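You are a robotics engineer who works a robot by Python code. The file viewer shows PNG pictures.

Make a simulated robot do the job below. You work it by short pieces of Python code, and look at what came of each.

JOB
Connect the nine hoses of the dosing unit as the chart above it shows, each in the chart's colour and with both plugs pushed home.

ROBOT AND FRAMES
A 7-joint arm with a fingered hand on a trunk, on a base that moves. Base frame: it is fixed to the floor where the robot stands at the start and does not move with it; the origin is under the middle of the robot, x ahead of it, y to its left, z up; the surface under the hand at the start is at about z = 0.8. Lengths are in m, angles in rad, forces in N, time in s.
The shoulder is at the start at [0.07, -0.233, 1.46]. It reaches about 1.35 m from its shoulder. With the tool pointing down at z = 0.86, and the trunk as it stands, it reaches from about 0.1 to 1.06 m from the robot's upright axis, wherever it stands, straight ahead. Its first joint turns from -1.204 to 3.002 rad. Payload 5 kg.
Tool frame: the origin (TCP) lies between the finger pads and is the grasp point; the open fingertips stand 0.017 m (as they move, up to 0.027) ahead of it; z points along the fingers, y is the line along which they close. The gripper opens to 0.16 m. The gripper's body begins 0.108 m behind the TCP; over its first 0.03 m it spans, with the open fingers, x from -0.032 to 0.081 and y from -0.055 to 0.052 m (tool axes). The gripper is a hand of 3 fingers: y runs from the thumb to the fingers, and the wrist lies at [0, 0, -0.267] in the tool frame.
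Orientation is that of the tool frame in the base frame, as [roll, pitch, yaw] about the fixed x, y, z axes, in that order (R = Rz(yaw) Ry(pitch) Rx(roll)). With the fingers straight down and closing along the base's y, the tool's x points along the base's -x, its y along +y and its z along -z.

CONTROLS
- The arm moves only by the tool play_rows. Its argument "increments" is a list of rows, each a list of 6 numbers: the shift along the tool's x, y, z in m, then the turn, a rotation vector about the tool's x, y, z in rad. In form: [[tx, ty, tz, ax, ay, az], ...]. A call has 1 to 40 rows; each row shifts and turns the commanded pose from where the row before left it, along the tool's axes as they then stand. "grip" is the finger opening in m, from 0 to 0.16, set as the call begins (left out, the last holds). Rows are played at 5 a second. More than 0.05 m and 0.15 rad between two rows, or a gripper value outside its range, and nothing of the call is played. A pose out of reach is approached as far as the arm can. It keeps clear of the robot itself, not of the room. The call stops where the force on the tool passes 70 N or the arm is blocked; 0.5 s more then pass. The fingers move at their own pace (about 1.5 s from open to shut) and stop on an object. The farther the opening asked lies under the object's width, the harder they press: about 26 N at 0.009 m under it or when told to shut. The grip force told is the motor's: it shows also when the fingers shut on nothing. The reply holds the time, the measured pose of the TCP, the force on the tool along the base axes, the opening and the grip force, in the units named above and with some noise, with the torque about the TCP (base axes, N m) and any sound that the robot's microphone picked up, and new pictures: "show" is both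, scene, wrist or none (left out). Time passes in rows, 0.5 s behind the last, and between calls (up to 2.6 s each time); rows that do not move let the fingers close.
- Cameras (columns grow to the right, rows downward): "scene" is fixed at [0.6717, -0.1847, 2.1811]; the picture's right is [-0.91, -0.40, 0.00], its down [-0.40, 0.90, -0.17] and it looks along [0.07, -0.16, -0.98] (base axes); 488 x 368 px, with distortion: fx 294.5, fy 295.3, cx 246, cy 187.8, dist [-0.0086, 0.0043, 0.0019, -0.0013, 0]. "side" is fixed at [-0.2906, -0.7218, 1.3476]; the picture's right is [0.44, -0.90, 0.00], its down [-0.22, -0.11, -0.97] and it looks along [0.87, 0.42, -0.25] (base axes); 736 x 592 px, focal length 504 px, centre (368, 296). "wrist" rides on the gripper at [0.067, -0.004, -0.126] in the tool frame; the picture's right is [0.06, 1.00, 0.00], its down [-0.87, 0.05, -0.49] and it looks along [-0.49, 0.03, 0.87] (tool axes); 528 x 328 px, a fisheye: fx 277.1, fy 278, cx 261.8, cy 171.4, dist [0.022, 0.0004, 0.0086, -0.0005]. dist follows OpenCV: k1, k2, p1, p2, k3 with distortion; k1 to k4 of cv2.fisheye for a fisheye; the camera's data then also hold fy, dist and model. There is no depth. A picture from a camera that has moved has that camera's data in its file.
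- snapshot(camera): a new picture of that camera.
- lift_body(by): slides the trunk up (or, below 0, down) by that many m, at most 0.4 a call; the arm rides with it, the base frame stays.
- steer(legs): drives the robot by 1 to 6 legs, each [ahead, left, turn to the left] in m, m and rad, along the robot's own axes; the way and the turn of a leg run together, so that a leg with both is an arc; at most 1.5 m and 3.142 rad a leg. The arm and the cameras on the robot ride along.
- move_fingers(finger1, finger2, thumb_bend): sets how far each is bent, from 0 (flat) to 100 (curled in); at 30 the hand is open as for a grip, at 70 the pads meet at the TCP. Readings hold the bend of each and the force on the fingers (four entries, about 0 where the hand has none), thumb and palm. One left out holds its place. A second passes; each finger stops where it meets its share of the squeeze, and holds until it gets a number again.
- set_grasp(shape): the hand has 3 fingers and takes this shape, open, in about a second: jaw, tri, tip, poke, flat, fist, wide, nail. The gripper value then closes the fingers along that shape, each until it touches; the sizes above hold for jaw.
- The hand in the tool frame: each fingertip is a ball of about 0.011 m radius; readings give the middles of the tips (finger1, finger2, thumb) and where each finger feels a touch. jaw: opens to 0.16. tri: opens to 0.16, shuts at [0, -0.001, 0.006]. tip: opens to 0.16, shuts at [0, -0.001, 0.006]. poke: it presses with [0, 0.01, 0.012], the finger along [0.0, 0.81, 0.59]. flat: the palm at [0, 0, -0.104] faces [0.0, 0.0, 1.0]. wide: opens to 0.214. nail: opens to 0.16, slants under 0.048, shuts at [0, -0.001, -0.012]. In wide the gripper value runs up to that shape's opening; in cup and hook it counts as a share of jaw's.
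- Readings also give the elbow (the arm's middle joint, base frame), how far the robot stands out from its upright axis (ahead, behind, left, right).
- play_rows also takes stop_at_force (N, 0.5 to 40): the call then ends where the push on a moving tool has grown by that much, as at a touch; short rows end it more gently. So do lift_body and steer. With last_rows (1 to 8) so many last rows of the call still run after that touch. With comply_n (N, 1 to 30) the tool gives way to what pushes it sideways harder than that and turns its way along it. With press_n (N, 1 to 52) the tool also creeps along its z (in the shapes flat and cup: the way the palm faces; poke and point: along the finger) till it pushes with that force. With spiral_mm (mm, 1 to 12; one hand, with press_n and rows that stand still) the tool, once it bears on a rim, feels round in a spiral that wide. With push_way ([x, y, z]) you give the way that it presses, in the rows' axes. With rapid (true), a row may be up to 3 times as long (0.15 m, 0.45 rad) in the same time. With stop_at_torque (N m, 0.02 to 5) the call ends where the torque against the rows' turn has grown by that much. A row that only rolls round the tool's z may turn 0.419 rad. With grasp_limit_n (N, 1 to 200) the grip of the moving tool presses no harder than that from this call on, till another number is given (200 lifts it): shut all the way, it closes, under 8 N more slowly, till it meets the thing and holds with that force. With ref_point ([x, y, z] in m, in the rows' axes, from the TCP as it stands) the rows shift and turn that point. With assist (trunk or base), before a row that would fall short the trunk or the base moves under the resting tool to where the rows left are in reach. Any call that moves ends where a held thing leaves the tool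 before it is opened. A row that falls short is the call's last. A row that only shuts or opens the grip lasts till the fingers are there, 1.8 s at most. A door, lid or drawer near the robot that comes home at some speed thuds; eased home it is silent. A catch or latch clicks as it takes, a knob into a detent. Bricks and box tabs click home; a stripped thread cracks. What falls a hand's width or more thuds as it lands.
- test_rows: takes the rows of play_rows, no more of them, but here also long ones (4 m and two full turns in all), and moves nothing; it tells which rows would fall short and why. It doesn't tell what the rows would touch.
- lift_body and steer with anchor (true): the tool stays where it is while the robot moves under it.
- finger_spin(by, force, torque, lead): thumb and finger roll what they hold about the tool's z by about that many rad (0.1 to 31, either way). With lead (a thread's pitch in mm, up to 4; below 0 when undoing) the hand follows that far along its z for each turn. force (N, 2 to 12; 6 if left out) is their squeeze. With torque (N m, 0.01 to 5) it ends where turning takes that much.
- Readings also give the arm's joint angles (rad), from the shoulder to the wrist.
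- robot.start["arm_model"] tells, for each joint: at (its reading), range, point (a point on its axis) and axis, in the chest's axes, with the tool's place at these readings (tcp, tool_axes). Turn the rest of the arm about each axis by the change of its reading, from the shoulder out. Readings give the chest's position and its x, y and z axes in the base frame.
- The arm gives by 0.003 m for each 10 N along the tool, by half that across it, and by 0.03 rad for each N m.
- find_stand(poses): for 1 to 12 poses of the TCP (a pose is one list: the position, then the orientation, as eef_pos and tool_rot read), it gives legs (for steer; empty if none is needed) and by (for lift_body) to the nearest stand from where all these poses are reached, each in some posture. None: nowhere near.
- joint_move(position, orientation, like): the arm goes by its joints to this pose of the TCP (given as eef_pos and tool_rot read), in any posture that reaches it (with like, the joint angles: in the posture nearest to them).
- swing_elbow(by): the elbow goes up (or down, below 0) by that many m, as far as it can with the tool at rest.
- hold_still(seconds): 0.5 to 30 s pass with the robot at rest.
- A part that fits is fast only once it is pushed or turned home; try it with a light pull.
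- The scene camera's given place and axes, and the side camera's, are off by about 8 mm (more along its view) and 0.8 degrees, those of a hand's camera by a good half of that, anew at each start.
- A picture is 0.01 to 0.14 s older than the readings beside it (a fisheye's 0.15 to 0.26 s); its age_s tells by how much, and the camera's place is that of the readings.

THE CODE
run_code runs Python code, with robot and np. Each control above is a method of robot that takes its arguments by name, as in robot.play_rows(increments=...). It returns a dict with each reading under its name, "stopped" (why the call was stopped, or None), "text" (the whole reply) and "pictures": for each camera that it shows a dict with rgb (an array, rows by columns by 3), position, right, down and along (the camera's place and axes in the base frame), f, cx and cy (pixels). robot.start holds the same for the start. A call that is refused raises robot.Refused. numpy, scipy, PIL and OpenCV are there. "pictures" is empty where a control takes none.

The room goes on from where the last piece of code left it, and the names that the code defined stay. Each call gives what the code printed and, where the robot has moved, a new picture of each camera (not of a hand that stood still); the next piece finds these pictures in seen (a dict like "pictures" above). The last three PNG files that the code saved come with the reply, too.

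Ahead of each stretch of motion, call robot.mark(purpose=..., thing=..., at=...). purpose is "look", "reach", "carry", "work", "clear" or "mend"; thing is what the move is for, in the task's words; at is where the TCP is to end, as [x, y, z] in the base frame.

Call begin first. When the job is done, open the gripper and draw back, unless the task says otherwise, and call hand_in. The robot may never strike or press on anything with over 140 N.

Request:
begin()

```text
The code runs in /workdir/runs/start0.
time: 0.0
eef_pos: [0.5535, -0.2, 1.3434]
tool_rot: [3.139, 0.001, -3.141]
wrist_force: [-0.1, -0.5, 0.1]
moment: [0.0, 0.03, 0.03]
opening: 0.1598
finger_force: 0.1
shape: jaw
bend: [30.0, 30.0, 30.0]
finger forces: [0.1, 0.1, 0.0, 0.1, 0.0, 0.0]
fingertips: [[0.0151, 0.0898, 0.007], [-0.0151, 0.0906, 0.0076], [-0.0002, -0.0917, 0.0055]]
joint angles: [-0.525, 2.499, 0.843, 2.3, -1.044, 0.581, 1.511]
elbow: [0.3257, -0.5443, 1.8493]
trunk travel left (down, up): [-0.85, 0.09]
robot x, y, heading: [0.0033, -0.0007, -0.001]
stands out: [0.608, 0.28, 0.28, 0.652]
chest position: [0.0064, -0.0061, 1.4605]
chest axes: [[1.0, 0.0, -0.0032], [0.0, 1.0, 0.0039], [0.0032, -0.0039, 1.0]]
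at 0 s; pictures: scene, wrist, side
```

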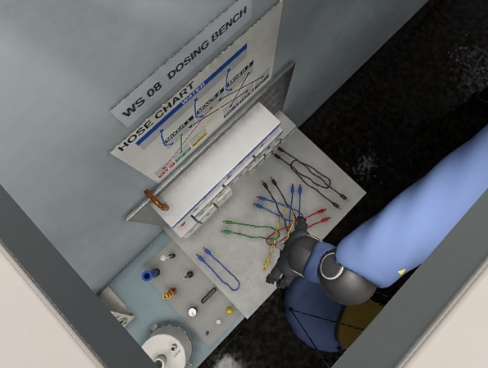

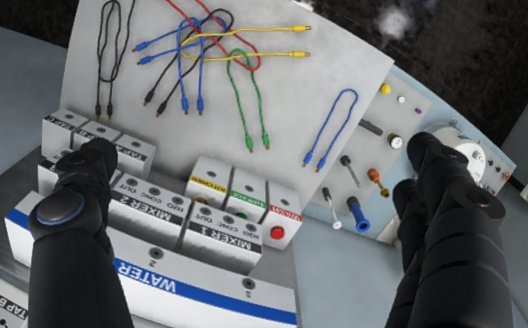

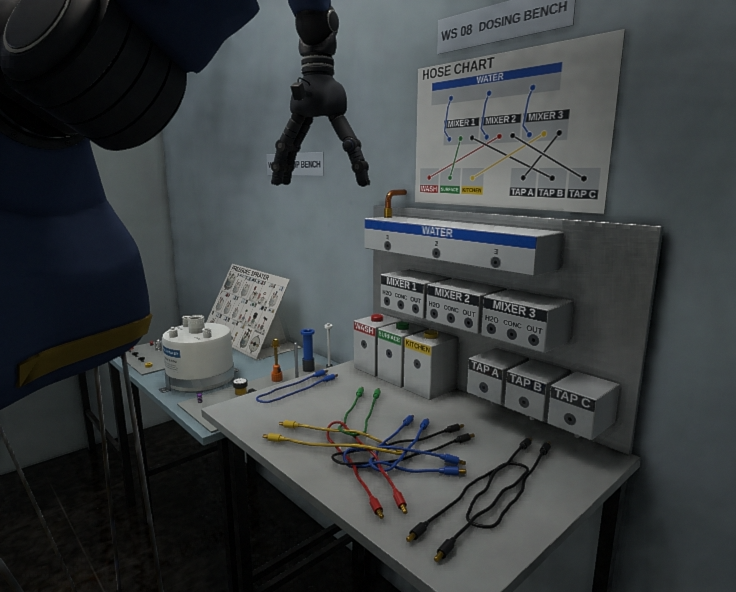

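```python
from PIL import Image
import cv2, json
print(robot.start.keys())
for k,v in robot.start['pictures'].items():
    print(k, {a:(b if a!='rgb' else b.shape) for a,b in v.items()})
print(robot.start['arm_model'])
s=robot.start['pictures']['side']['rgb']
def crop(img,x0,y0,x1,y1,sc,name,gain=1.0):
    c=img[y0:y1,x0:x1]
    c=cv2.resize(c,None,fx=sc,fy=sc,interpolation=cv2.INTER_CUBIC)
    c=np.clip(c.astype(float)*gain,0,255).astype(np.uint8)
    Image.fromarray(c).save(name)
crop(s,400,20,640,220,5,'chart.png',1.5)
crop(s,340,190,660,450,4,'unit.png',1.6)
crop(s,230,350,600,580,4,'hoses.png',1.6)
```

```text
dict_keys(['stopped', 'text', 'time', 'eef_pos', 'tool_rot', 'wrist_force', 'moment', 'opening', 'finger_force', 'shape', 'bend', 'finger forces', 'fingertips', 'joint angles', 'elbow', 'trunk travel left (down, up)', 'robot x, y, heading', 'stands out', 'chest position', 'chest axes', 'pictures', 'arm_model'])
scene {'position': array([ 0.6717, -0.1847,  2.1811]), 'right': array([-0.9148, -0.404 ,  0.    ]), 'down': array([-0.3978,  0.9008, -0.1738]), 'along': array([ 0.0702, -0.159 , -0.9848]), 'f': 294.5, 'cx': 246.0, 'cy': 187.8, 'fy': 295.3, 'dist': array([-0.0086,  0.0043,  0.0019, -0.0013,  0.    ]), 'model': 'radial', 'age_s': 0.109, 'rgb': (368, 488, 3)}
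wrist {'position': array([ 0.4864, -0.2031,  1.4695]), 'right': array([-0.0615,  0.9981,  0.0023]), 'down': array([0.8691, 0.0524, 0.4919]), 'along': array([ 0.4908,  0.0322, -0.8707]), 'f': 277.1, 'cx': 261.8, 'cy': 171.4, 'fy': 278.0, 'dist': array([ 0.022 ,  0.0004,  0.0086, -0.0005]), 'model': 'fisheye', 'age_s': 0.236, 'rgb': (328, 528, 3)}
side {'position': array([-0.2906, -0.7218,  1.3476]), 'right': array([ 0.436 , -0.8999,  0.    ]), 'down': array([-0.2208, -0.107 , -0.9694]), 'along': array([ 0.8724,  0.4227, -0.2454]), 'f': 504.1, 'cx': 368.0, 'cy': 296.0, 'age_s': 0.103, 'rgb': (592, 736, 3)}
{'at': [-0.52517, 2.49861, 0.84264, 2.30104, -1.04336, 0.58137, 1.5118], 'range': [[-1.15192, 2.96706], [-0.40143, 2.56563], [-2.56563, 2.56563], [0.03491, 2.51327], [-1.46608, 1.46608], [-2.00713, 2.00713], [-3.00197, 3.00197]], 'point': [[0.0653, -0.1396, 0.0013], [0.0653, -0.2276, 0.0016], [0.1325, -0.3281, 0.1189], [0.3195, -0.5403, 0.3946], [0.4907, -0.1843, 0.2355], [0.5429, -0.1879, 0.1571], [0.5432, -0.1882, 0.1021]], 'axis': [[0.0, -1.0, 0.0039], [-0.8668, 0.0019, 0.4986], [0.399, -0.5969, 0.6961], [-0.448, 0.5354, 0.716], [0.831, -0.0461, 0.5544], [0.0595, 0.9982, -0.0063], [0.006, -0.0066, -1.0]], 'slides': [False, False, False, False, False, False, False], 'tcp': [0.5445, -0.1896, -0.1096], 'tool_axes': [[-1.0, 0.0006, -0.006], [0.0006, 1.0, -0.0066], [0.006, -0.0066, -1.0]]}
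at 0 s; pictures: chart.png, unit.png, hoses.png
```

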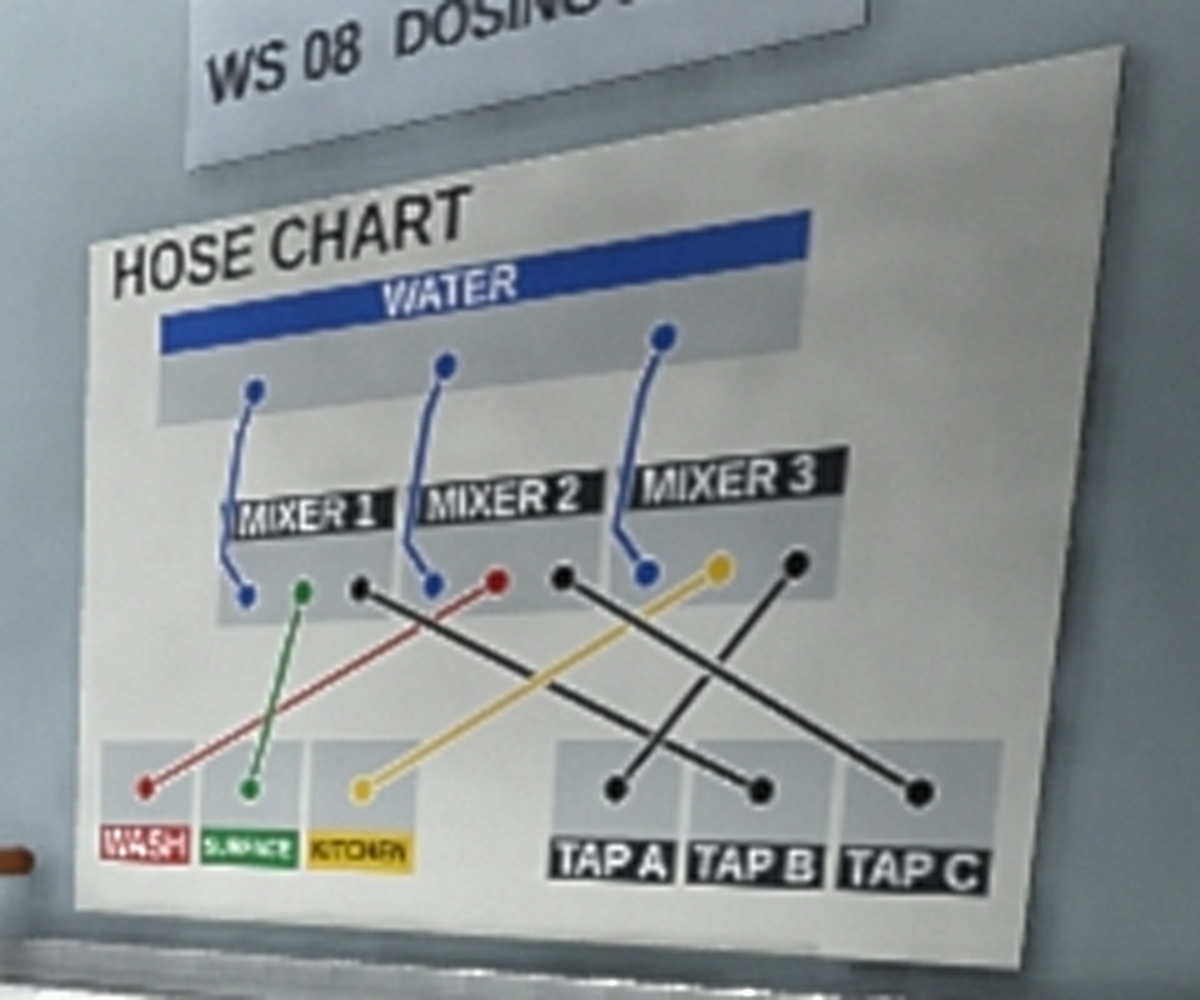

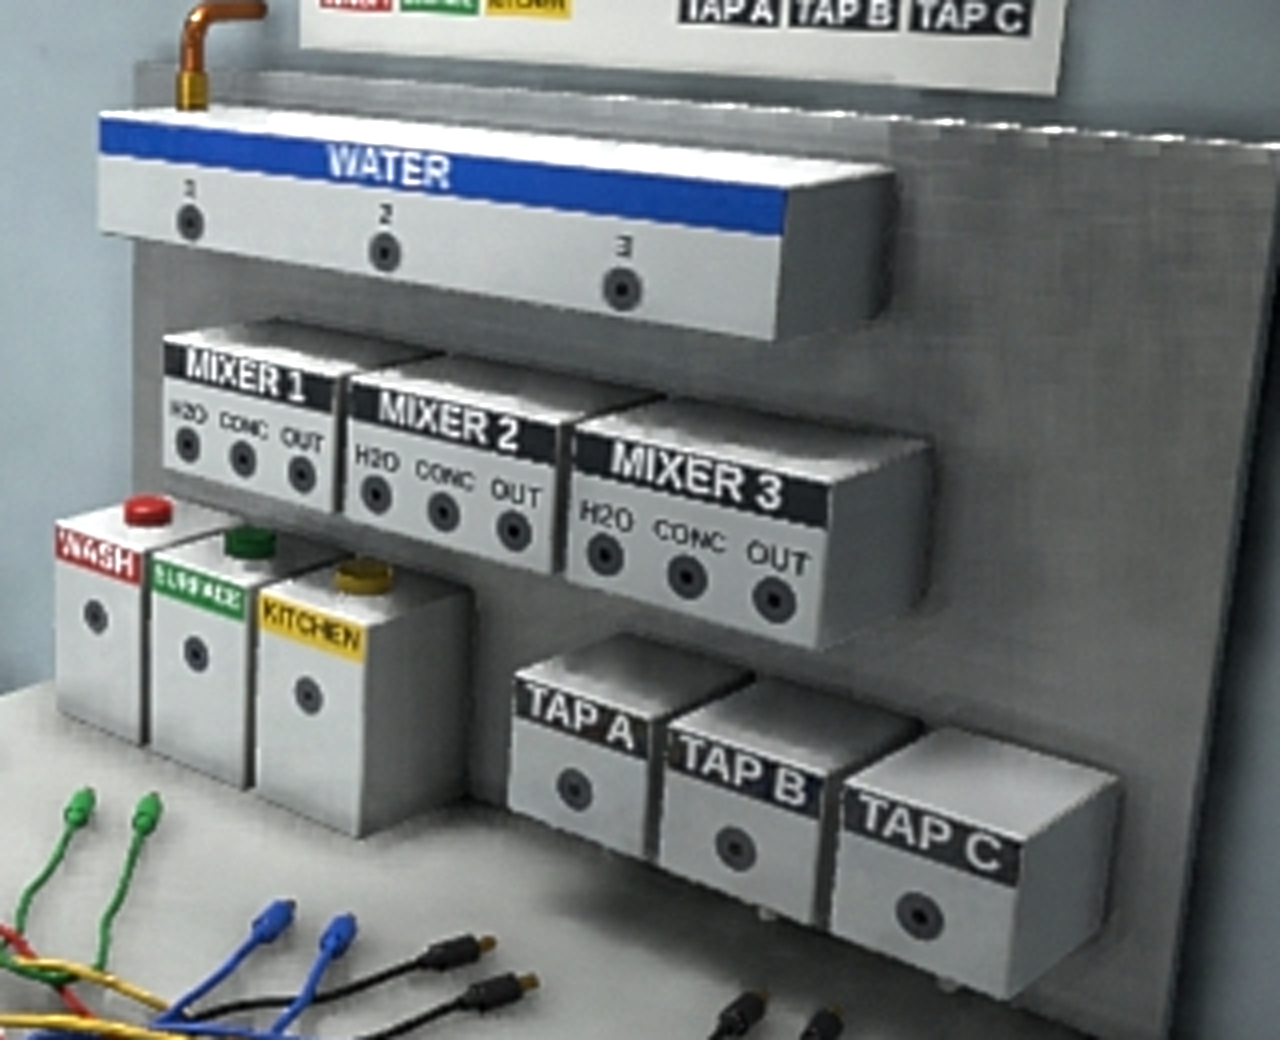

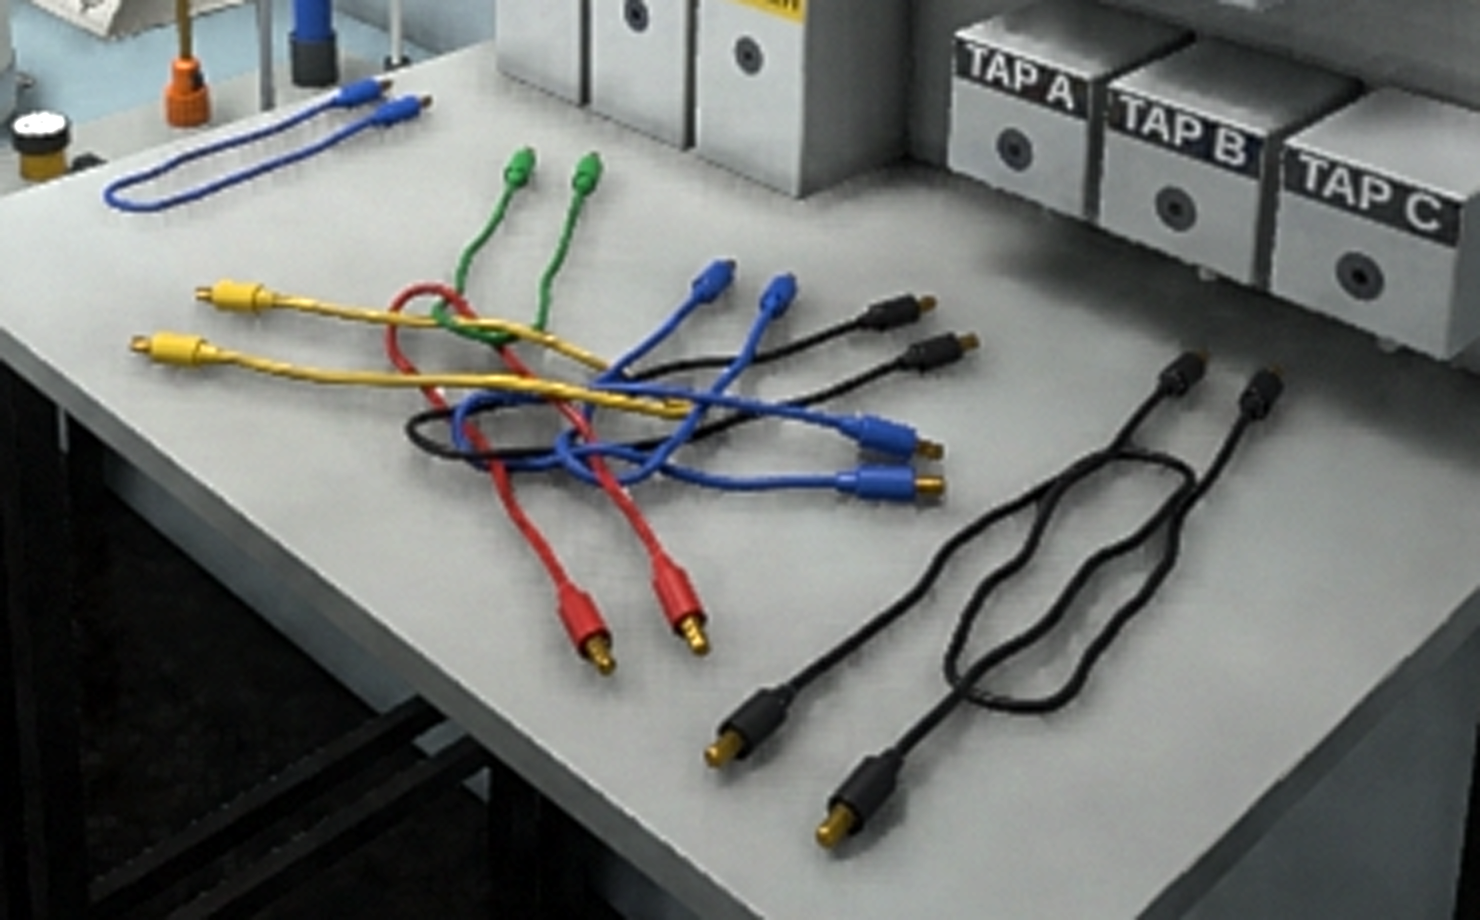

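```python
def snap(cam,n=1):
    acc=None
    for i in range(n):
        r=robot.snapshot(camera=cam)
        p=r['pictures'][cam]
        acc=p['rgb'].astype(float) if acc is None else acc+p['rgb']
    p=dict(p); p['rgb']=acc/n
    return p
P0={c:snap(c,8) for c in ['scene','side','wrist']}
r=robot.snapshot(camera='side'); print(r['text'])
crop(P0['scene']['rgb'],170,110,380,320,6,'a.png',1.3)
crop(P0['wrist']['rgb'],30,0,400,200,4,'b.png',1.2)
crop(P0['wrist']['rgb'],0,100,330,328,4,'c.png',1.2)
```

```text
taken
at 0 s; pictures: a.png, b.png, c.png
```

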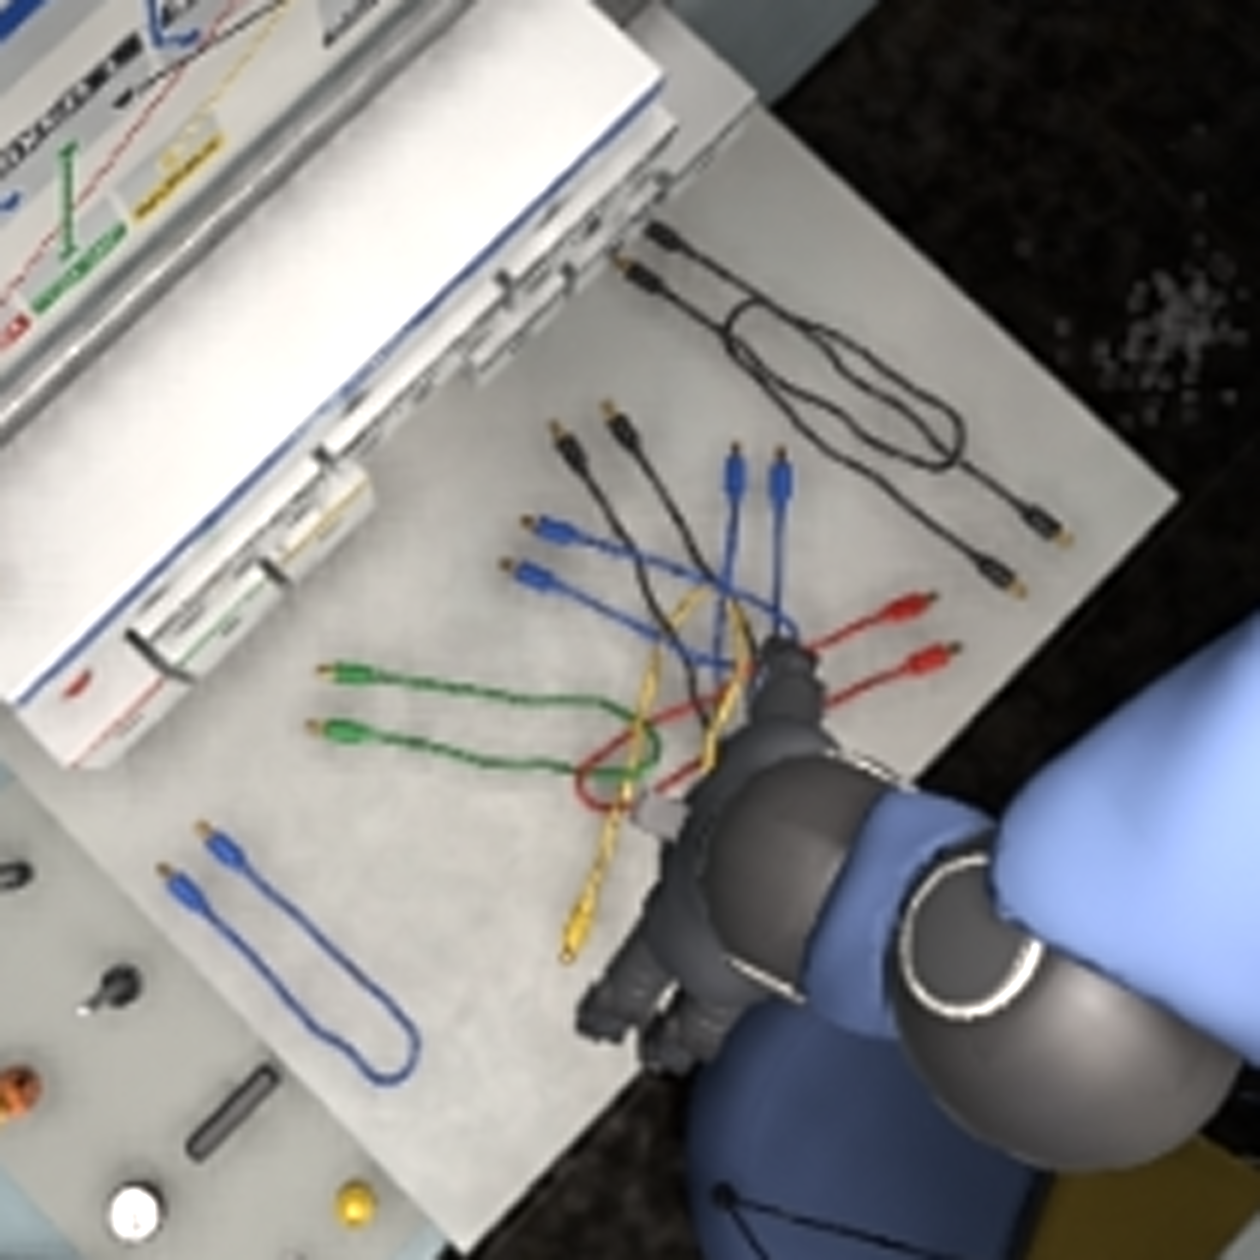

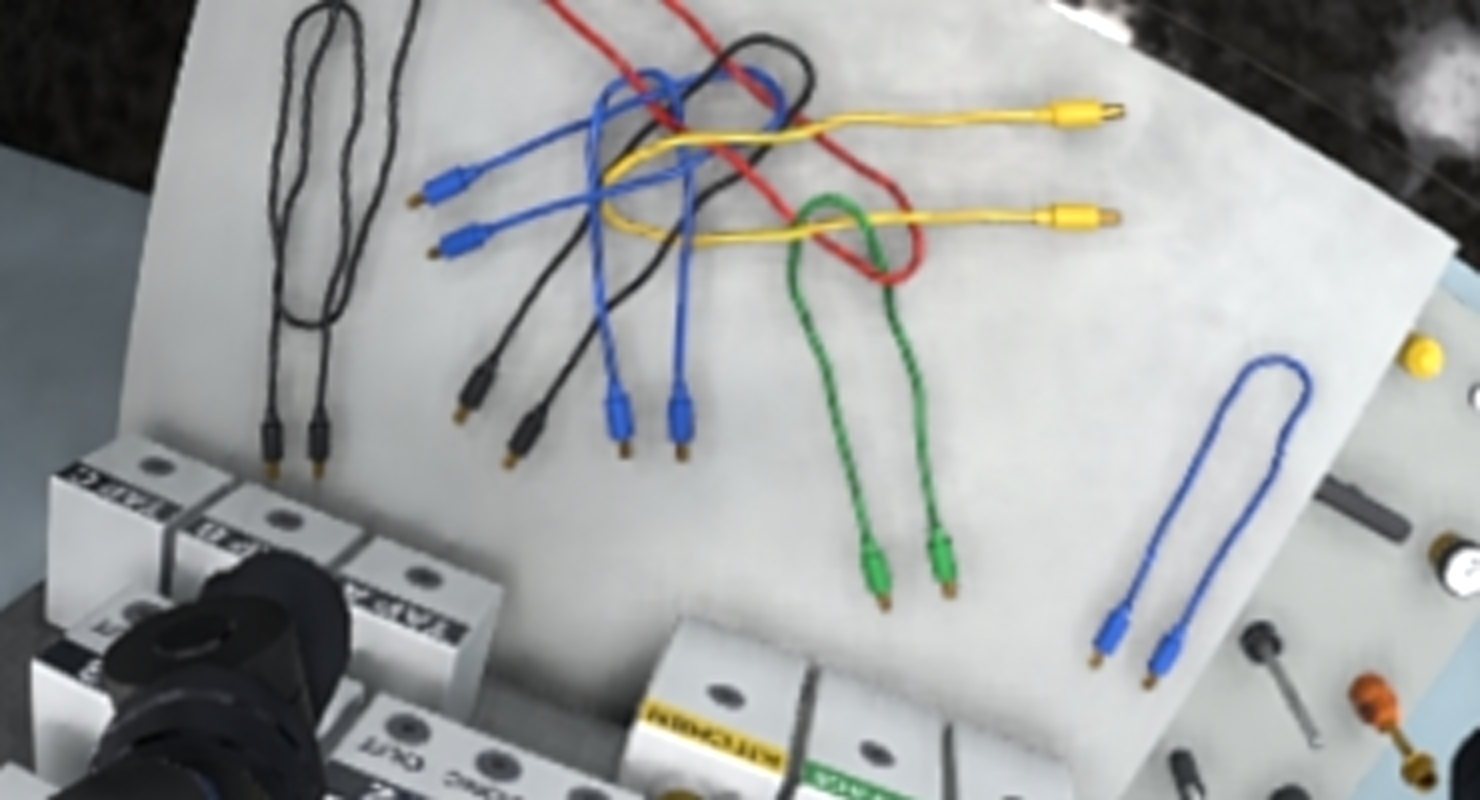

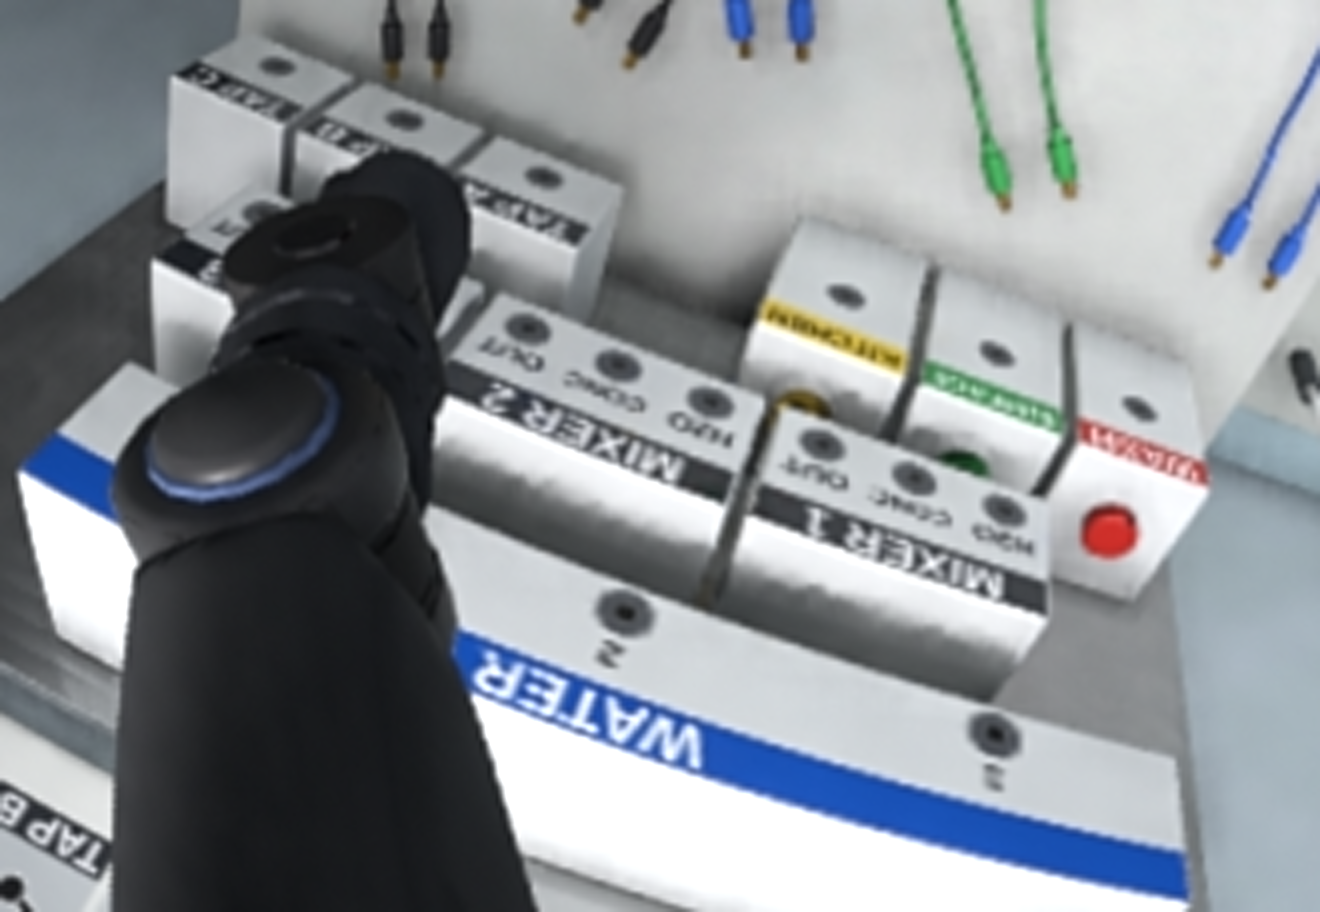

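```python
from scipy.spatial.transform import Rotation as Rot
from scipy.optimize import least_squares
np.set_printoptions(precision=4,suppress=True,linewidth=160)
def camR(p):
    R=np.array([p['right'],p['down'],p['along']],float).T
    U,S,Vt=np.linalg.svd(R); return U@Vt
def proj(p,X,R=None,t=None):
    R=camR(p) if R is None else R; t=p['position'] if t is None else t
    X=np.atleast_2d(X); Y=(X-t)@R
    fx=p['f']; fy=p.get('fy',fx); m=p.get('model')
    if m=='fisheye':
        r=np.hypot(Y[:,0],Y[:,1])+1e-12; th=np.arctan2(r,Y[:,2]); k=p['dist']
        td=th*(1+k[0]*th**2+k[1]*th**4+k[2]*th**6+k[3]*th**8)
        x=Y[:,0]/r*td; y=Y[:,1]/r*td
    else:
        x=Y[:,0]/Y[:,2]; y=Y[:,1]/Y[:,2]
        if m=='radial':
            k1,k2,p1,p2,k3=p['dist']; r2=x*x+y*y; g=1+k1*r2+k2*r2**2+k3*r2**3
            x,y=x*g+2*p1*x*y+p2*(r2+2*x*x), y*g+p1*(r2+2*y*y)+2*p2*x*y
    return np.c_[fx*x+p['cx'],fy*y+p['cy']]
def ray(p,uv,R=None):
    R=camR(p) if R is None else R
    fx=p['f']; fy=p.get('fy',fx); m=p.get('model')
    x=(uv[0]-p['cx'])/fx; y=(uv[1]-p['cy'])/fy
    if m=='fisheye':
        td=np.hypot(x,y)+1e-12; th=td; k=p['dist']
        for i in range(20): th=td/(1+k[0]*th**2+k[1]*th**4+k[2]*th**6+k[3]*th**8)
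        d=np.array([x/td*np.sin(th),y/td*np.sin(th),np.cos(th)])
    else:
        if m=='radial':
            k1,k2,p1,p2,k3=p['dist']; x0,y0=x,y
            for i in range(20):
                r2=x*x+y*y; g=1+k1*r2+k2*r2**2+k3*r2**3
                x,y=(x0-2*p1*x*y-p2*(r2+2*x*x))/g,(y0-p1*(r2+2*y*y)-2*p2*x*y)/g
        d=np.array([x,y,1.]); d/=np.linalg.norm(d)
    return R@d
def tri(obs):
    A=np.zeros((3,3)); b=np.zeros(3)
    for p,uv in obs:
        d=ray(p,uv); M=np.eye(3)-np.outer(d,d); A+=M; b+=M@p['position']
    X=np.linalg.solve(A,b)
    return X,[np.round(proj(p,X)[0]-uv,1) for p,uv in obs]
def onz(p,uv,z):
    d=ray(p,uv); return p['position']+d*(z-p['position'][2])/d[2]
def unc(u,v,x0,y0,sc): return np.array([(u+.5)/sc-.5+x0,(v+.5)/sc-.5+y0])
def blob(img,uv,r=6,pw=1):
    g=img.mean(2); uv=np.array(uv,float)
    for it in range(6):
        yy,xx=np.mgrid[0:g.shape[0],0:g.shape[1]]
        d=np.hypot(xx-uv[0],yy-uv[1]); m=d<=r
        bg=np.percentile(g[(d<=r+1)&(d>r-1)],60)
        w=np.clip(bg-g-0.15*(bg-g[m].min()),0,None)*m
        w=np.minimum(w,0.45*(bg-g[m].min()))
        uv=np.array([(w*xx).sum(),(w*yy).sum()])/w.sum()
    return uv
sideS={'W1':(190,221),'W2':(384,252),'W3':(622,288),'M1H':(187,443),'M1C':(242,458),'M1O':(301,474),'M2H':(375,494),'M2C':(443,511),'M2O':(513,530),'M3H':(604,553),'M3C':(687,577),'M3O':(774,599),'WASH':(95,616),'SURF':(197,653),'KIT':(309,695),'TA':(574,789),'TB':(735,848),'TC':(919,915)}
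sideS={k:blob(P0['side']['rgb'],unc(*v,340,190,4),6 if k not in('TB','TC','M3O','M3C') else 7) for k,v in sideS.items()}
wrS={'W1':(994,734),'W2':(624,612),'M1H':(1005,510),'M1C':(914,477),'M1O':(822,443),'M2H':(710,402),'M2C':(618,364),'M2O':(528,327),'WASH':(1139,408),'SURF':(996,352),'KIT':(846,296),'TA':(543,176),'TB':(404,119),'TC':(277,65)}
wrS={k:blob(P0['wrist']['rgb'],unc(*v,0,100,4),8 if k[0]=='W' and k!='WASH' else 6) for k,v in wrS.items()}
for k in wrS:
    print(k,sideS[k],wrS[k],*tri([(P0['side'],sideS[k]),(P0['wrist'],wrS[k])]))
```

```text
W1 [387.1311 245.3324] [248.2559 283.1518] [ 0.8961 -0.2017  1.1549] [array([-0.,  0.]), array([-0.,  0.])]
W2 [435.7808 252.6694] [155.8974 252.4222] [ 0.826  -0.3581  1.1588] [array([ 0.7, -0.7]), array([ 1. , -0.8])]
M1H [386.5049 300.7393] [250.5462 227.6782] [ 0.89   -0.2029  1.008 ] [array([-0.4,  0.2]), array([-0.4,  0.3])]
M1C [400.3198 304.2798] [228.1261 219.3634] [ 0.8683 -0.2516  1.0094] [array([-0.3,  0.1]), array([-0.3,  0.2])]
M1O [415.0129 308.1918] [205.0344 210.9834] [ 0.8481 -0.3     1.0103] [array([-0.,  0.]), array([-0.,  0.])]
M2H [433.6491 313.1618] [177.1288 200.3696] [ 0.8236 -0.3576  1.0116] [array([ 0.3, -0.2]), array([ 0.3, -0.2])]
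M2C [450.4307 317.6122] [154.0168 191.0732] [ 0.8032 -0.4056  1.0125] [array([ 0.4, -0.3]), array([ 0.5, -0.4])]
M2O [468.1091 322.2889] [131.4467 181.8933] [ 0.7832 -0.4531  1.0136] [array([ 0.7, -0.5]), array([ 0.7, -0.5])]
WASH [363.4716 343.6598] [284.4111 201.817 ] [ 0.9196 -0.1172  0.8648] [array([-1.3,  0.3]), array([-1.2,  0.7])]
SURF [388.5592 353.0678] [248.6571 188.1596] [ 0.88   -0.2136  0.8659] [array([-0.8,  0.3]), array([-0.7,  0.5])]
KIT [416.6827 363.484 ] [211.1321 173.6298] [ 0.841  -0.3096  0.8672] [array([-0.4,  0.2]), array([-0.4,  0.3])]
TA [483.2462 386.9655] [135.7528 143.3791] [ 0.7609 -0.4993  0.8739] [array([ 0.2, -0.1]), array([ 0.2, -0.1])]
TB [523.4827 401.775 ] [101.2796 128.2175] [ 0.721  -0.5929  0.8753] [array([ 0.1, -0.1]), array([ 0.1, -0.1])]
TC [569.5301 418.6879] [ 69.4595 114.9984] [ 0.6833 -0.6864  0.8765] [array([ 0.5, -0.4]), array([ 0.4, -0.3])]
at 0 s; pictures: none, as the robot has not moved
```

```python
crop(P0['side']['rgb'],300,385,480,525,8,'a.png',1.7)
crop(P0['wrist']['rgb'],125,0,255,85,12,'b.png',1.3)
crop(P0['side']['rgb'],395,425,565,575,8,'c.png',2.0)
```

```text
at 0 s; pictures: a.png, b.png, c.png
```

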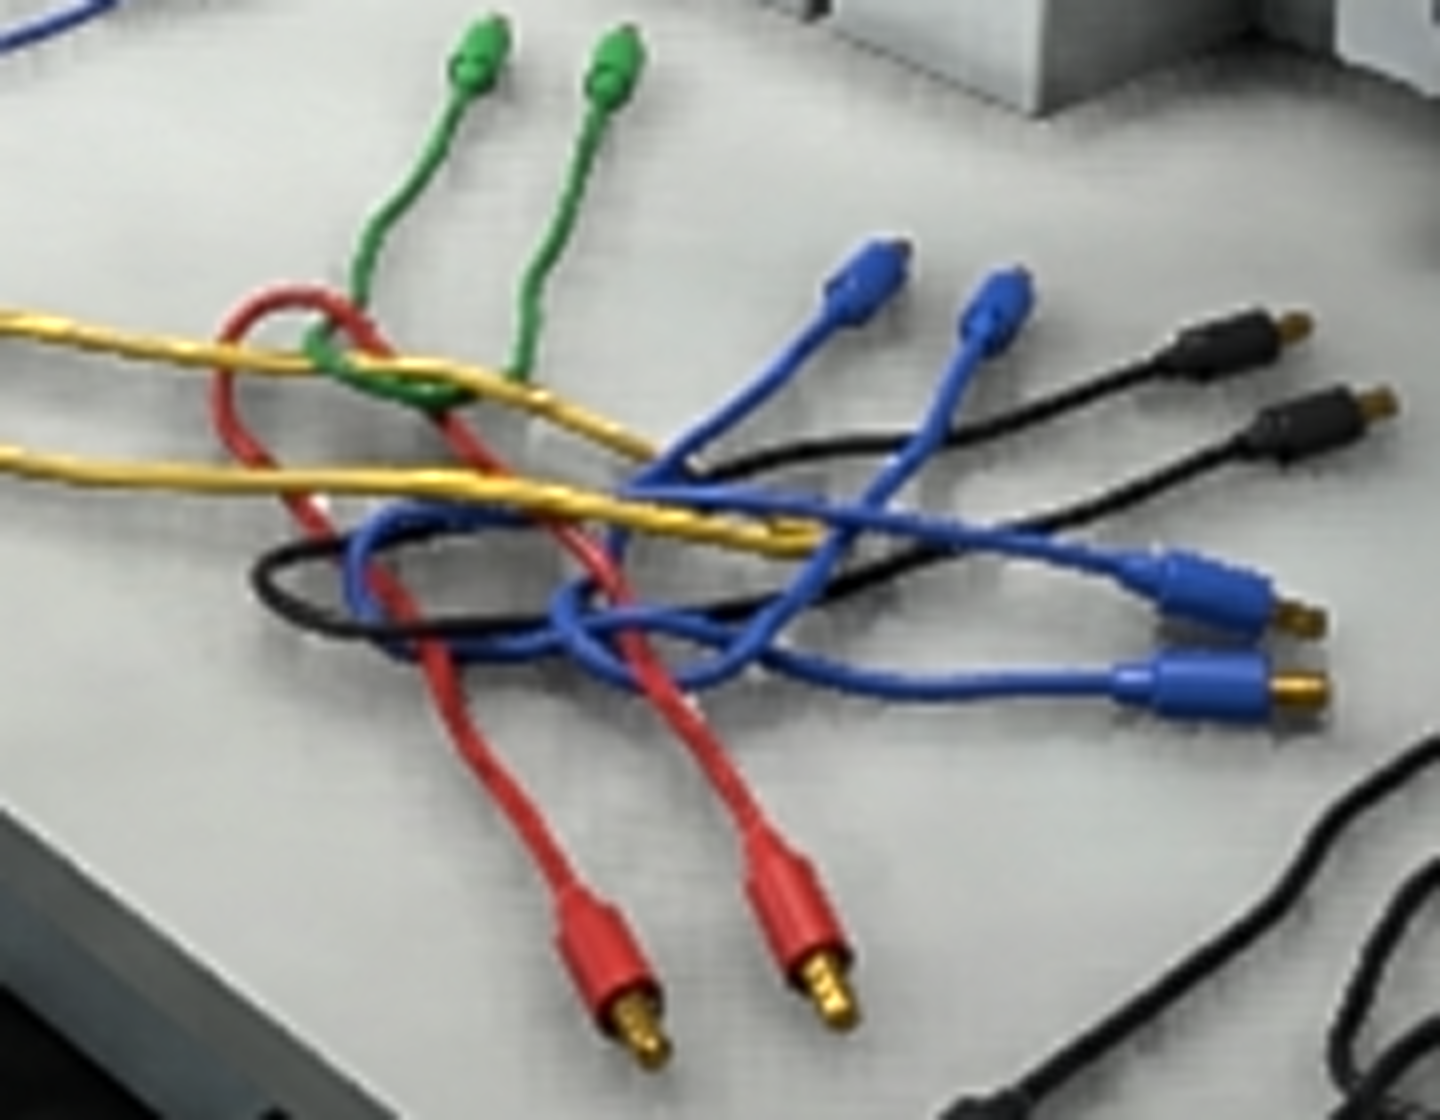

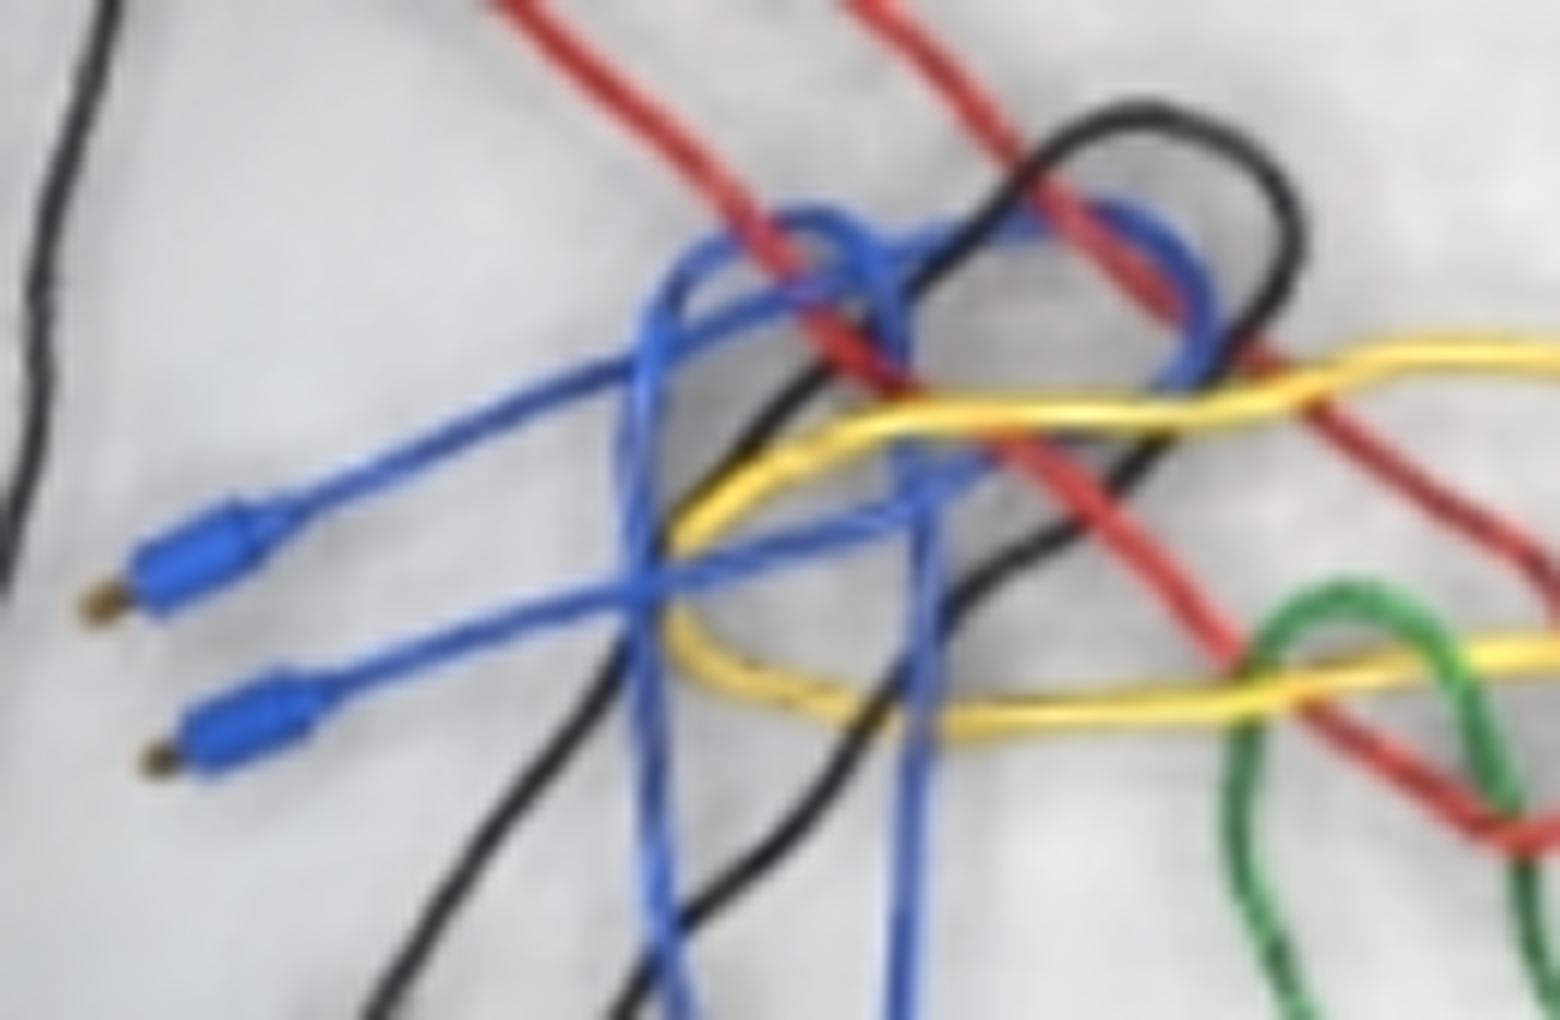

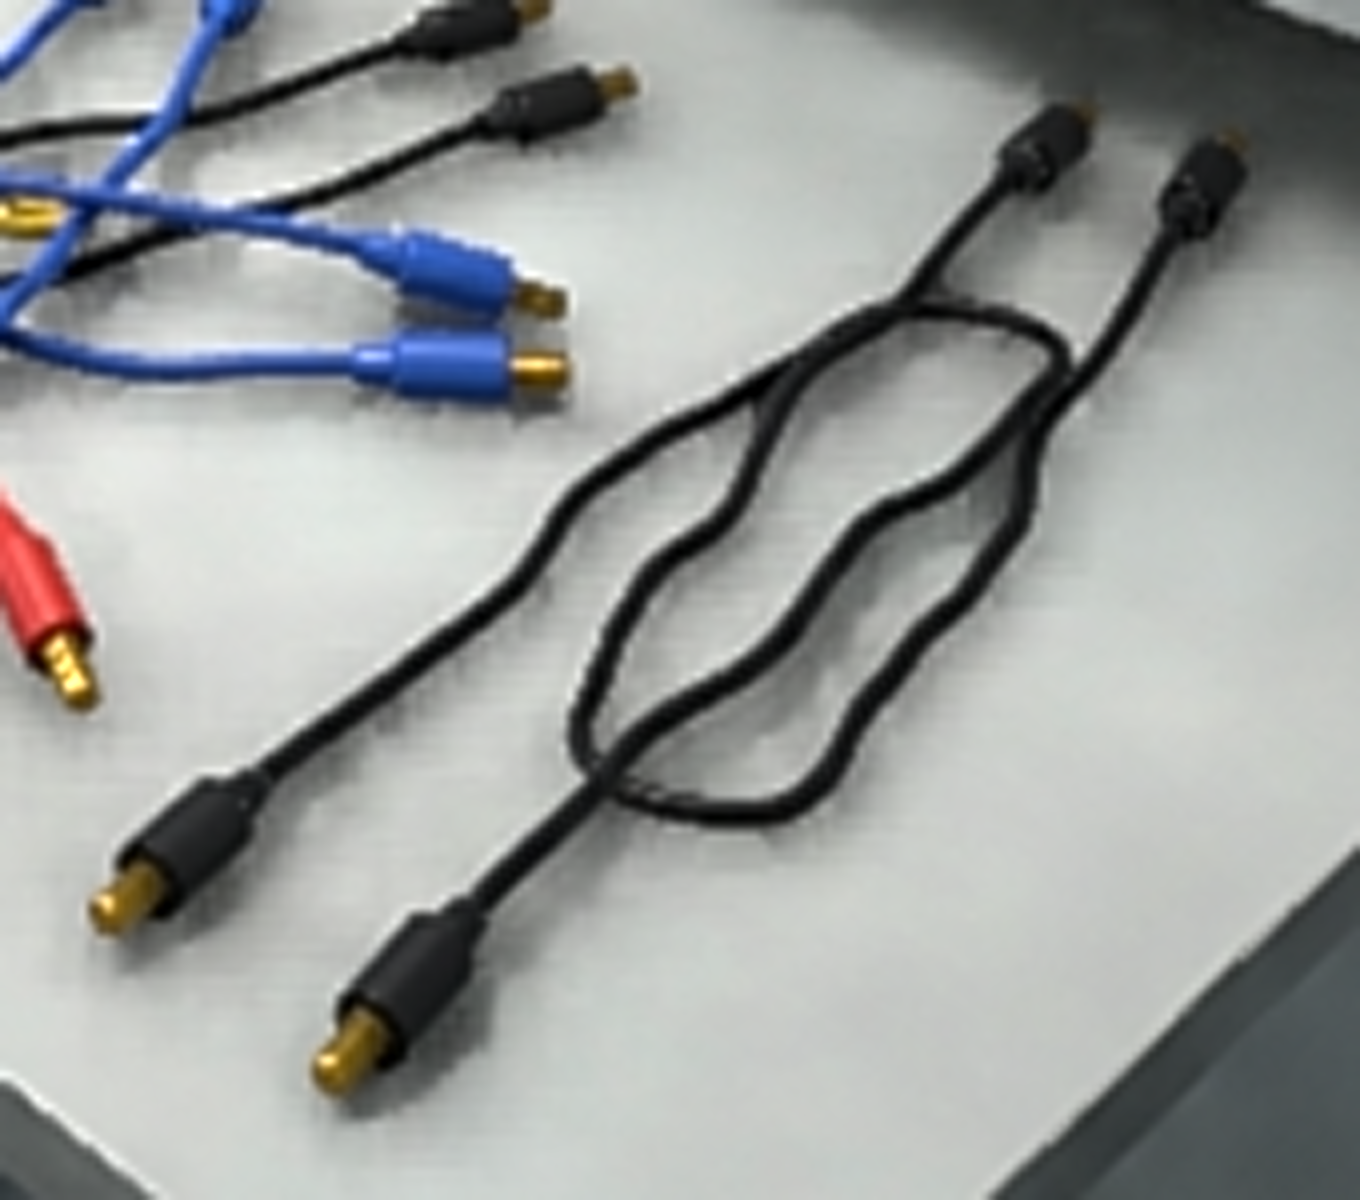

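```python
sc_b={'G1':((352,672),(326,668)),'G2':((343,732),(316,727)),'B0a':((226,850),(205,829)),'B0b':((184,890),(166,871)),'B1a':((532,574),(508,565)),'B1b':((553,530),(529,522)),'B2a':((735,474),(736,449)),'B2b':((781,478),(782,453)),'Ka1':((570,452),(556,430)),'Ka2':((621,430),(608,408)),'Kb1':((643,278),(620,263)),'Kb2':((663,238),None),'Kc1':((997,572),(1018,591)),'Kc2':((1043,523),(1064,540)),'R1':((928,660),(953,649)),'R2':((908,607),(932,597)),'Y1':((576,932),(567,958))}
wr_b={'G1':((876,573),(884,602)),'G2':((943,560),(950,589)),'B0a':((1109,634),(1097,660)),'B0b':((1163,657),(1150,681)),'B1a':((681,421),(683,451)),'B1b':((619,419),(625,449)),'B2a':((462,241),(435,252)),'B2b':((444,187),(417,200)),'Ka1':((525,436),(511,461)),'Ka2':((476,389),(462,414)),'Kb1':((319,441),(318,469)),'Kb2':((273,441),(273,469)),'Y1':((1077,217),(1110,218)),'Y2':((1078,114),(1113,112))}
def cv_(d,*a): return {k:[None if q is None else unc(*q,*a) for q in v] for k,v in d.items()}
OB={'scene':cv_(sc_b,170,110,6),'wrist':cv_(wr_b,30,0,4),'side':{}}
OB['side'].update(cv_({'B0b':((358,92),(385,86)),'B0a':((400,109),(425,102)),'G2':((521,166),None),'G1':((588,172),None),'Y1':((236,296),(204,293)),'Y2':((174,348),(141,345))},230,350,4))
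OB['side'].update(cv_({'B1a':((872,281),None),'B1b':((1000,311),None),'Ka1':((1236,345),(1295,326)),'Ka2':((1315,423),(1378,403)),'B2a':((1215,595),(1300,620)),'B2b':((1213,686),(1300,689)),'R1':((610,965),(640,1035)),'R2':((800,922),(830,997))},300,385,8))
OB['side'].update(cv_({'Kb1':((1048,145),None),'Kb2':((1205,180),None),'Kc1':((185,848),(125,900)),'Kc2':((405,990),(345,1055))},395,425,8))
PN=sorted(OB['side'].keys()); SN=list(sideS.keys())
rowof=lambda k:0 if k in('W1','W2','W3') else 1 if k[0]=='M' else 2 if k in('WASH','SURF','KIT') else 3
cams=['scene','side','wrist']
def unpack(x):
    C={c:(Rot.from_rotvec(x[6*i:6*i+3]).as_matrix()@camR(P0[c]),P0[c]['position']+x[6*i+3:6*i+6]) for i,c in enumerate(cams)}
    psi=x[18]; d=x[19:23]; z=x[23:27]; s=x[27:45]; zp=x[45]; L=x[46]; pl=x[47:].reshape(-1,3)
    n=np.array([np.cos(psi),np.sin(psi),0]); e=np.array([np.sin(psi),-np.cos(psi),0])
    S={k:n*d[rowof(k)]+e*s[i]+np.array([0,0,z[rowof(k)]]) for i,k in enumerate(SN)}
    PL={k:(np.array([pl[i,0],pl[i,1],zp]),np.array([np.cos(pl[i,2]),np.sin(pl[i,2]),0])) for i,k in enumerate(PN)}
    return C,S,PL,L
def res(x):
    C,S,PL,L=unpack(x); r=[]
    for k in SN:
        r+=list((proj(P0['side'],S[k],*C['side'])[0]-sideS[k])/0.2)
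        if k in wrS: r+=list((proj(P0['wrist'],S[k],*C['wrist'])[0]-wrS[k])/0.3)
    for c in cams:
        for k,(b,t) in OB[c].items():
            r+=list((proj(P0[c],PL[k][0],*C[c])[0]-b)/0.4)
            if t is not None: r+=list((proj(P0[c],PL[k][0]+L*PL[k][1],*C[c])[0]-t)/0.4)
    for i,c in enumerate(cams):
        f=0.55 if c=='wrist' else 1
        r+=list(x[6*i:6*i+3]/(0.009*f))+list(x[6*i+3:6*i+6]/(0.006*f))
    r+=list((x[20:23]-x[19])/0.01)
    return np.array(r)
x0=np.zeros(47+3*len(PN)); x0[18]=-0.39; x0[19:23]=0.9; x0[23:27]=[1.157,1.01,0.866,0.875]
e0=np.array([np.sin(-.39),-np.cos(-.39),0])
for i,k in enumerate(SN):
    d=ray(P0['side'],sideS[k]); n0=np.array([np.cos(-.39),np.sin(-.39),0]); X=P0['side']['position']+d*(0.9-n0@P0['side']['position'])/(n0@d); x0[27+i]=X@e0
x0[45]=0.808; x0[46]=0.02
for i,k in enumerate(PN):
    c='wrist' if k in OB['wrist'] else 'scene'
    a=onz(P0[c],OB[c][k][0],0.808); b=onz(P0[c],OB[c][k][1],0.808)
    x0[47+3*i:50+3*i]=[a[0],a[1],np.arctan2(*(b-a)[1::-1])]
sol=least_squares(res,x0,loss='soft_l1'); x=sol.x
print('rms',np.sqrt(np.mean(res(x)**2)))
print(x[:18].reshape(3,6)); print('psi',np.degrees(x[18]),'d',x[19:23],'z',x[23:27],'zp',x[45],'L',x[46])
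C,S,PL,L=unpack(x)
psi=x[18]; nrm=np.array([np.cos(psi),np.sin(psi),0]); ee=np.array([np.sin(psi),-np.cos(psi),0])
for i,k in enumerate(SN): print(k,S[k],round(x[27+i]-x[27],4))
for k in PN: print(k,PL[k][0],'yaw',np.degrees(np.arctan2(PL[k][1][1],PL[k][1][0])).round(1),'dist',round(x[19]-PL[k][0]@nrm,3),'s',round(PL[k][0]@ee-x[27],3))
xBA0=x.copy()
```

```text
rms 0.5813454270803945
[[ 0.003   0.0009 -0.0014 -0.0014  0.0014 -0.0024]
 [ 0.0028 -0.0043  0.0075 -0.0011 -0.0034  0.0099]
 [-0.0041 -0.0022 -0.0032  0.0008  0.0005 -0.0009]]
psi -21.638203791153675 d [0.8861 0.8855 0.884  0.8835] z [1.1743 1.0296 0.8881 0.8912] zp 0.8120514032915526 L 0.020431065428012506
W1 [ 0.8724 -0.204   1.1743] 0.0
W2 [ 0.8128 -0.3543  1.1743] 0.1617
W3 [ 0.7534 -0.504   1.1743] 0.3227
M1H [ 0.8716 -0.2045  1.0296] 0.0007
M1C [ 0.853  -0.2513  1.0296] 0.0511
M1O [ 0.8344 -0.2982  1.0296] 0.1016
M2H [ 0.8121 -0.3543  1.0296] 0.1619
M2C [ 0.7935 -0.4013  1.0296] 0.2125
M2O [ 0.775  -0.4479  1.0296] 0.2626
M3H [ 0.7529 -0.5036  1.0296] 0.3225
M3C [ 0.7343 -0.5504  1.0296] 0.3729
M3O [ 0.7159 -0.5969  1.0296] 0.4229
WASH [ 0.9031 -0.1208  0.8881] -0.0887
SURF [ 0.866  -0.2143  0.8881] 0.0119
KIT [ 0.8289 -0.3079  0.8881] 0.1126
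TA [ 0.7544 -0.4943  0.8912] 0.3133
TB [ 0.7174 -0.5875  0.8912] 0.4136
TC [ 0.6805 -0.6805  0.8912] 0.5136
B0a [ 0.8116 -0.0637  0.8121] yaw -19.0 dist 0.108 s -0.108
B0b [ 0.8261 -0.0232  0.8121] yaw -22.0 dist 0.11 s -0.151
B1a [ 0.68   -0.3468  0.8121] yaw 3.9 dist 0.126 s 0.204
B1b [ 0.6793 -0.3858  0.8121] yaw 7.8 dist 0.112 s 0.24
B2a [ 0.566  -0.4828  0.8121] yaw -74.9 dist 0.182 s 0.372
B2b [ 0.5312 -0.4933  0.8121] yaw -68.9 dist 0.21 s 0.395
G1 [ 0.7774 -0.2213  0.8121] yaw 16.2 dist 0.082 s 0.051
G2 [ 0.7658 -0.1787  0.8121] yaw 16.8 dist 0.108 s 0.016
Ka1 [ 0.6914 -0.4495  0.8121] yaw -33.9 dist 0.078 s 0.295
Ka2 [ 0.6604 -0.4808  0.8121] yaw -35.8 dist 0.095 s 0.335
Kb1 [ 0.6943 -0.6016  0.8121] yaw -12.6 dist 0.019 s 0.435
Kb2 [ 0.6936 -0.64    0.8121] yaw -10.5 dist 0.005 s 0.471
Kc1 [ 0.35   -0.4949  0.8121] yaw 164.9 dist 0.378 s 0.463
Kc2 [ 0.3312 -0.5453  0.8121] yaw 166.3 dist 0.377 s 0.517
R1 [ 0.3748 -0.4104  0.8121] yaw -137.1 dist 0.386 s 0.375
R2 [ 0.4041 -0.4413  0.8121] yaw -139.5 dist 0.348 s 0.393
Y1 [ 0.5438 -0.1152  0.8121] yaw 95.4 dist 0.338 s 0.039
Y2 [ 0.4831 -0.1194  0.8121] yaw 99.9 dist 0.393 s 0.065
at 0 s; pictures: none, as the robot has not moved
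```

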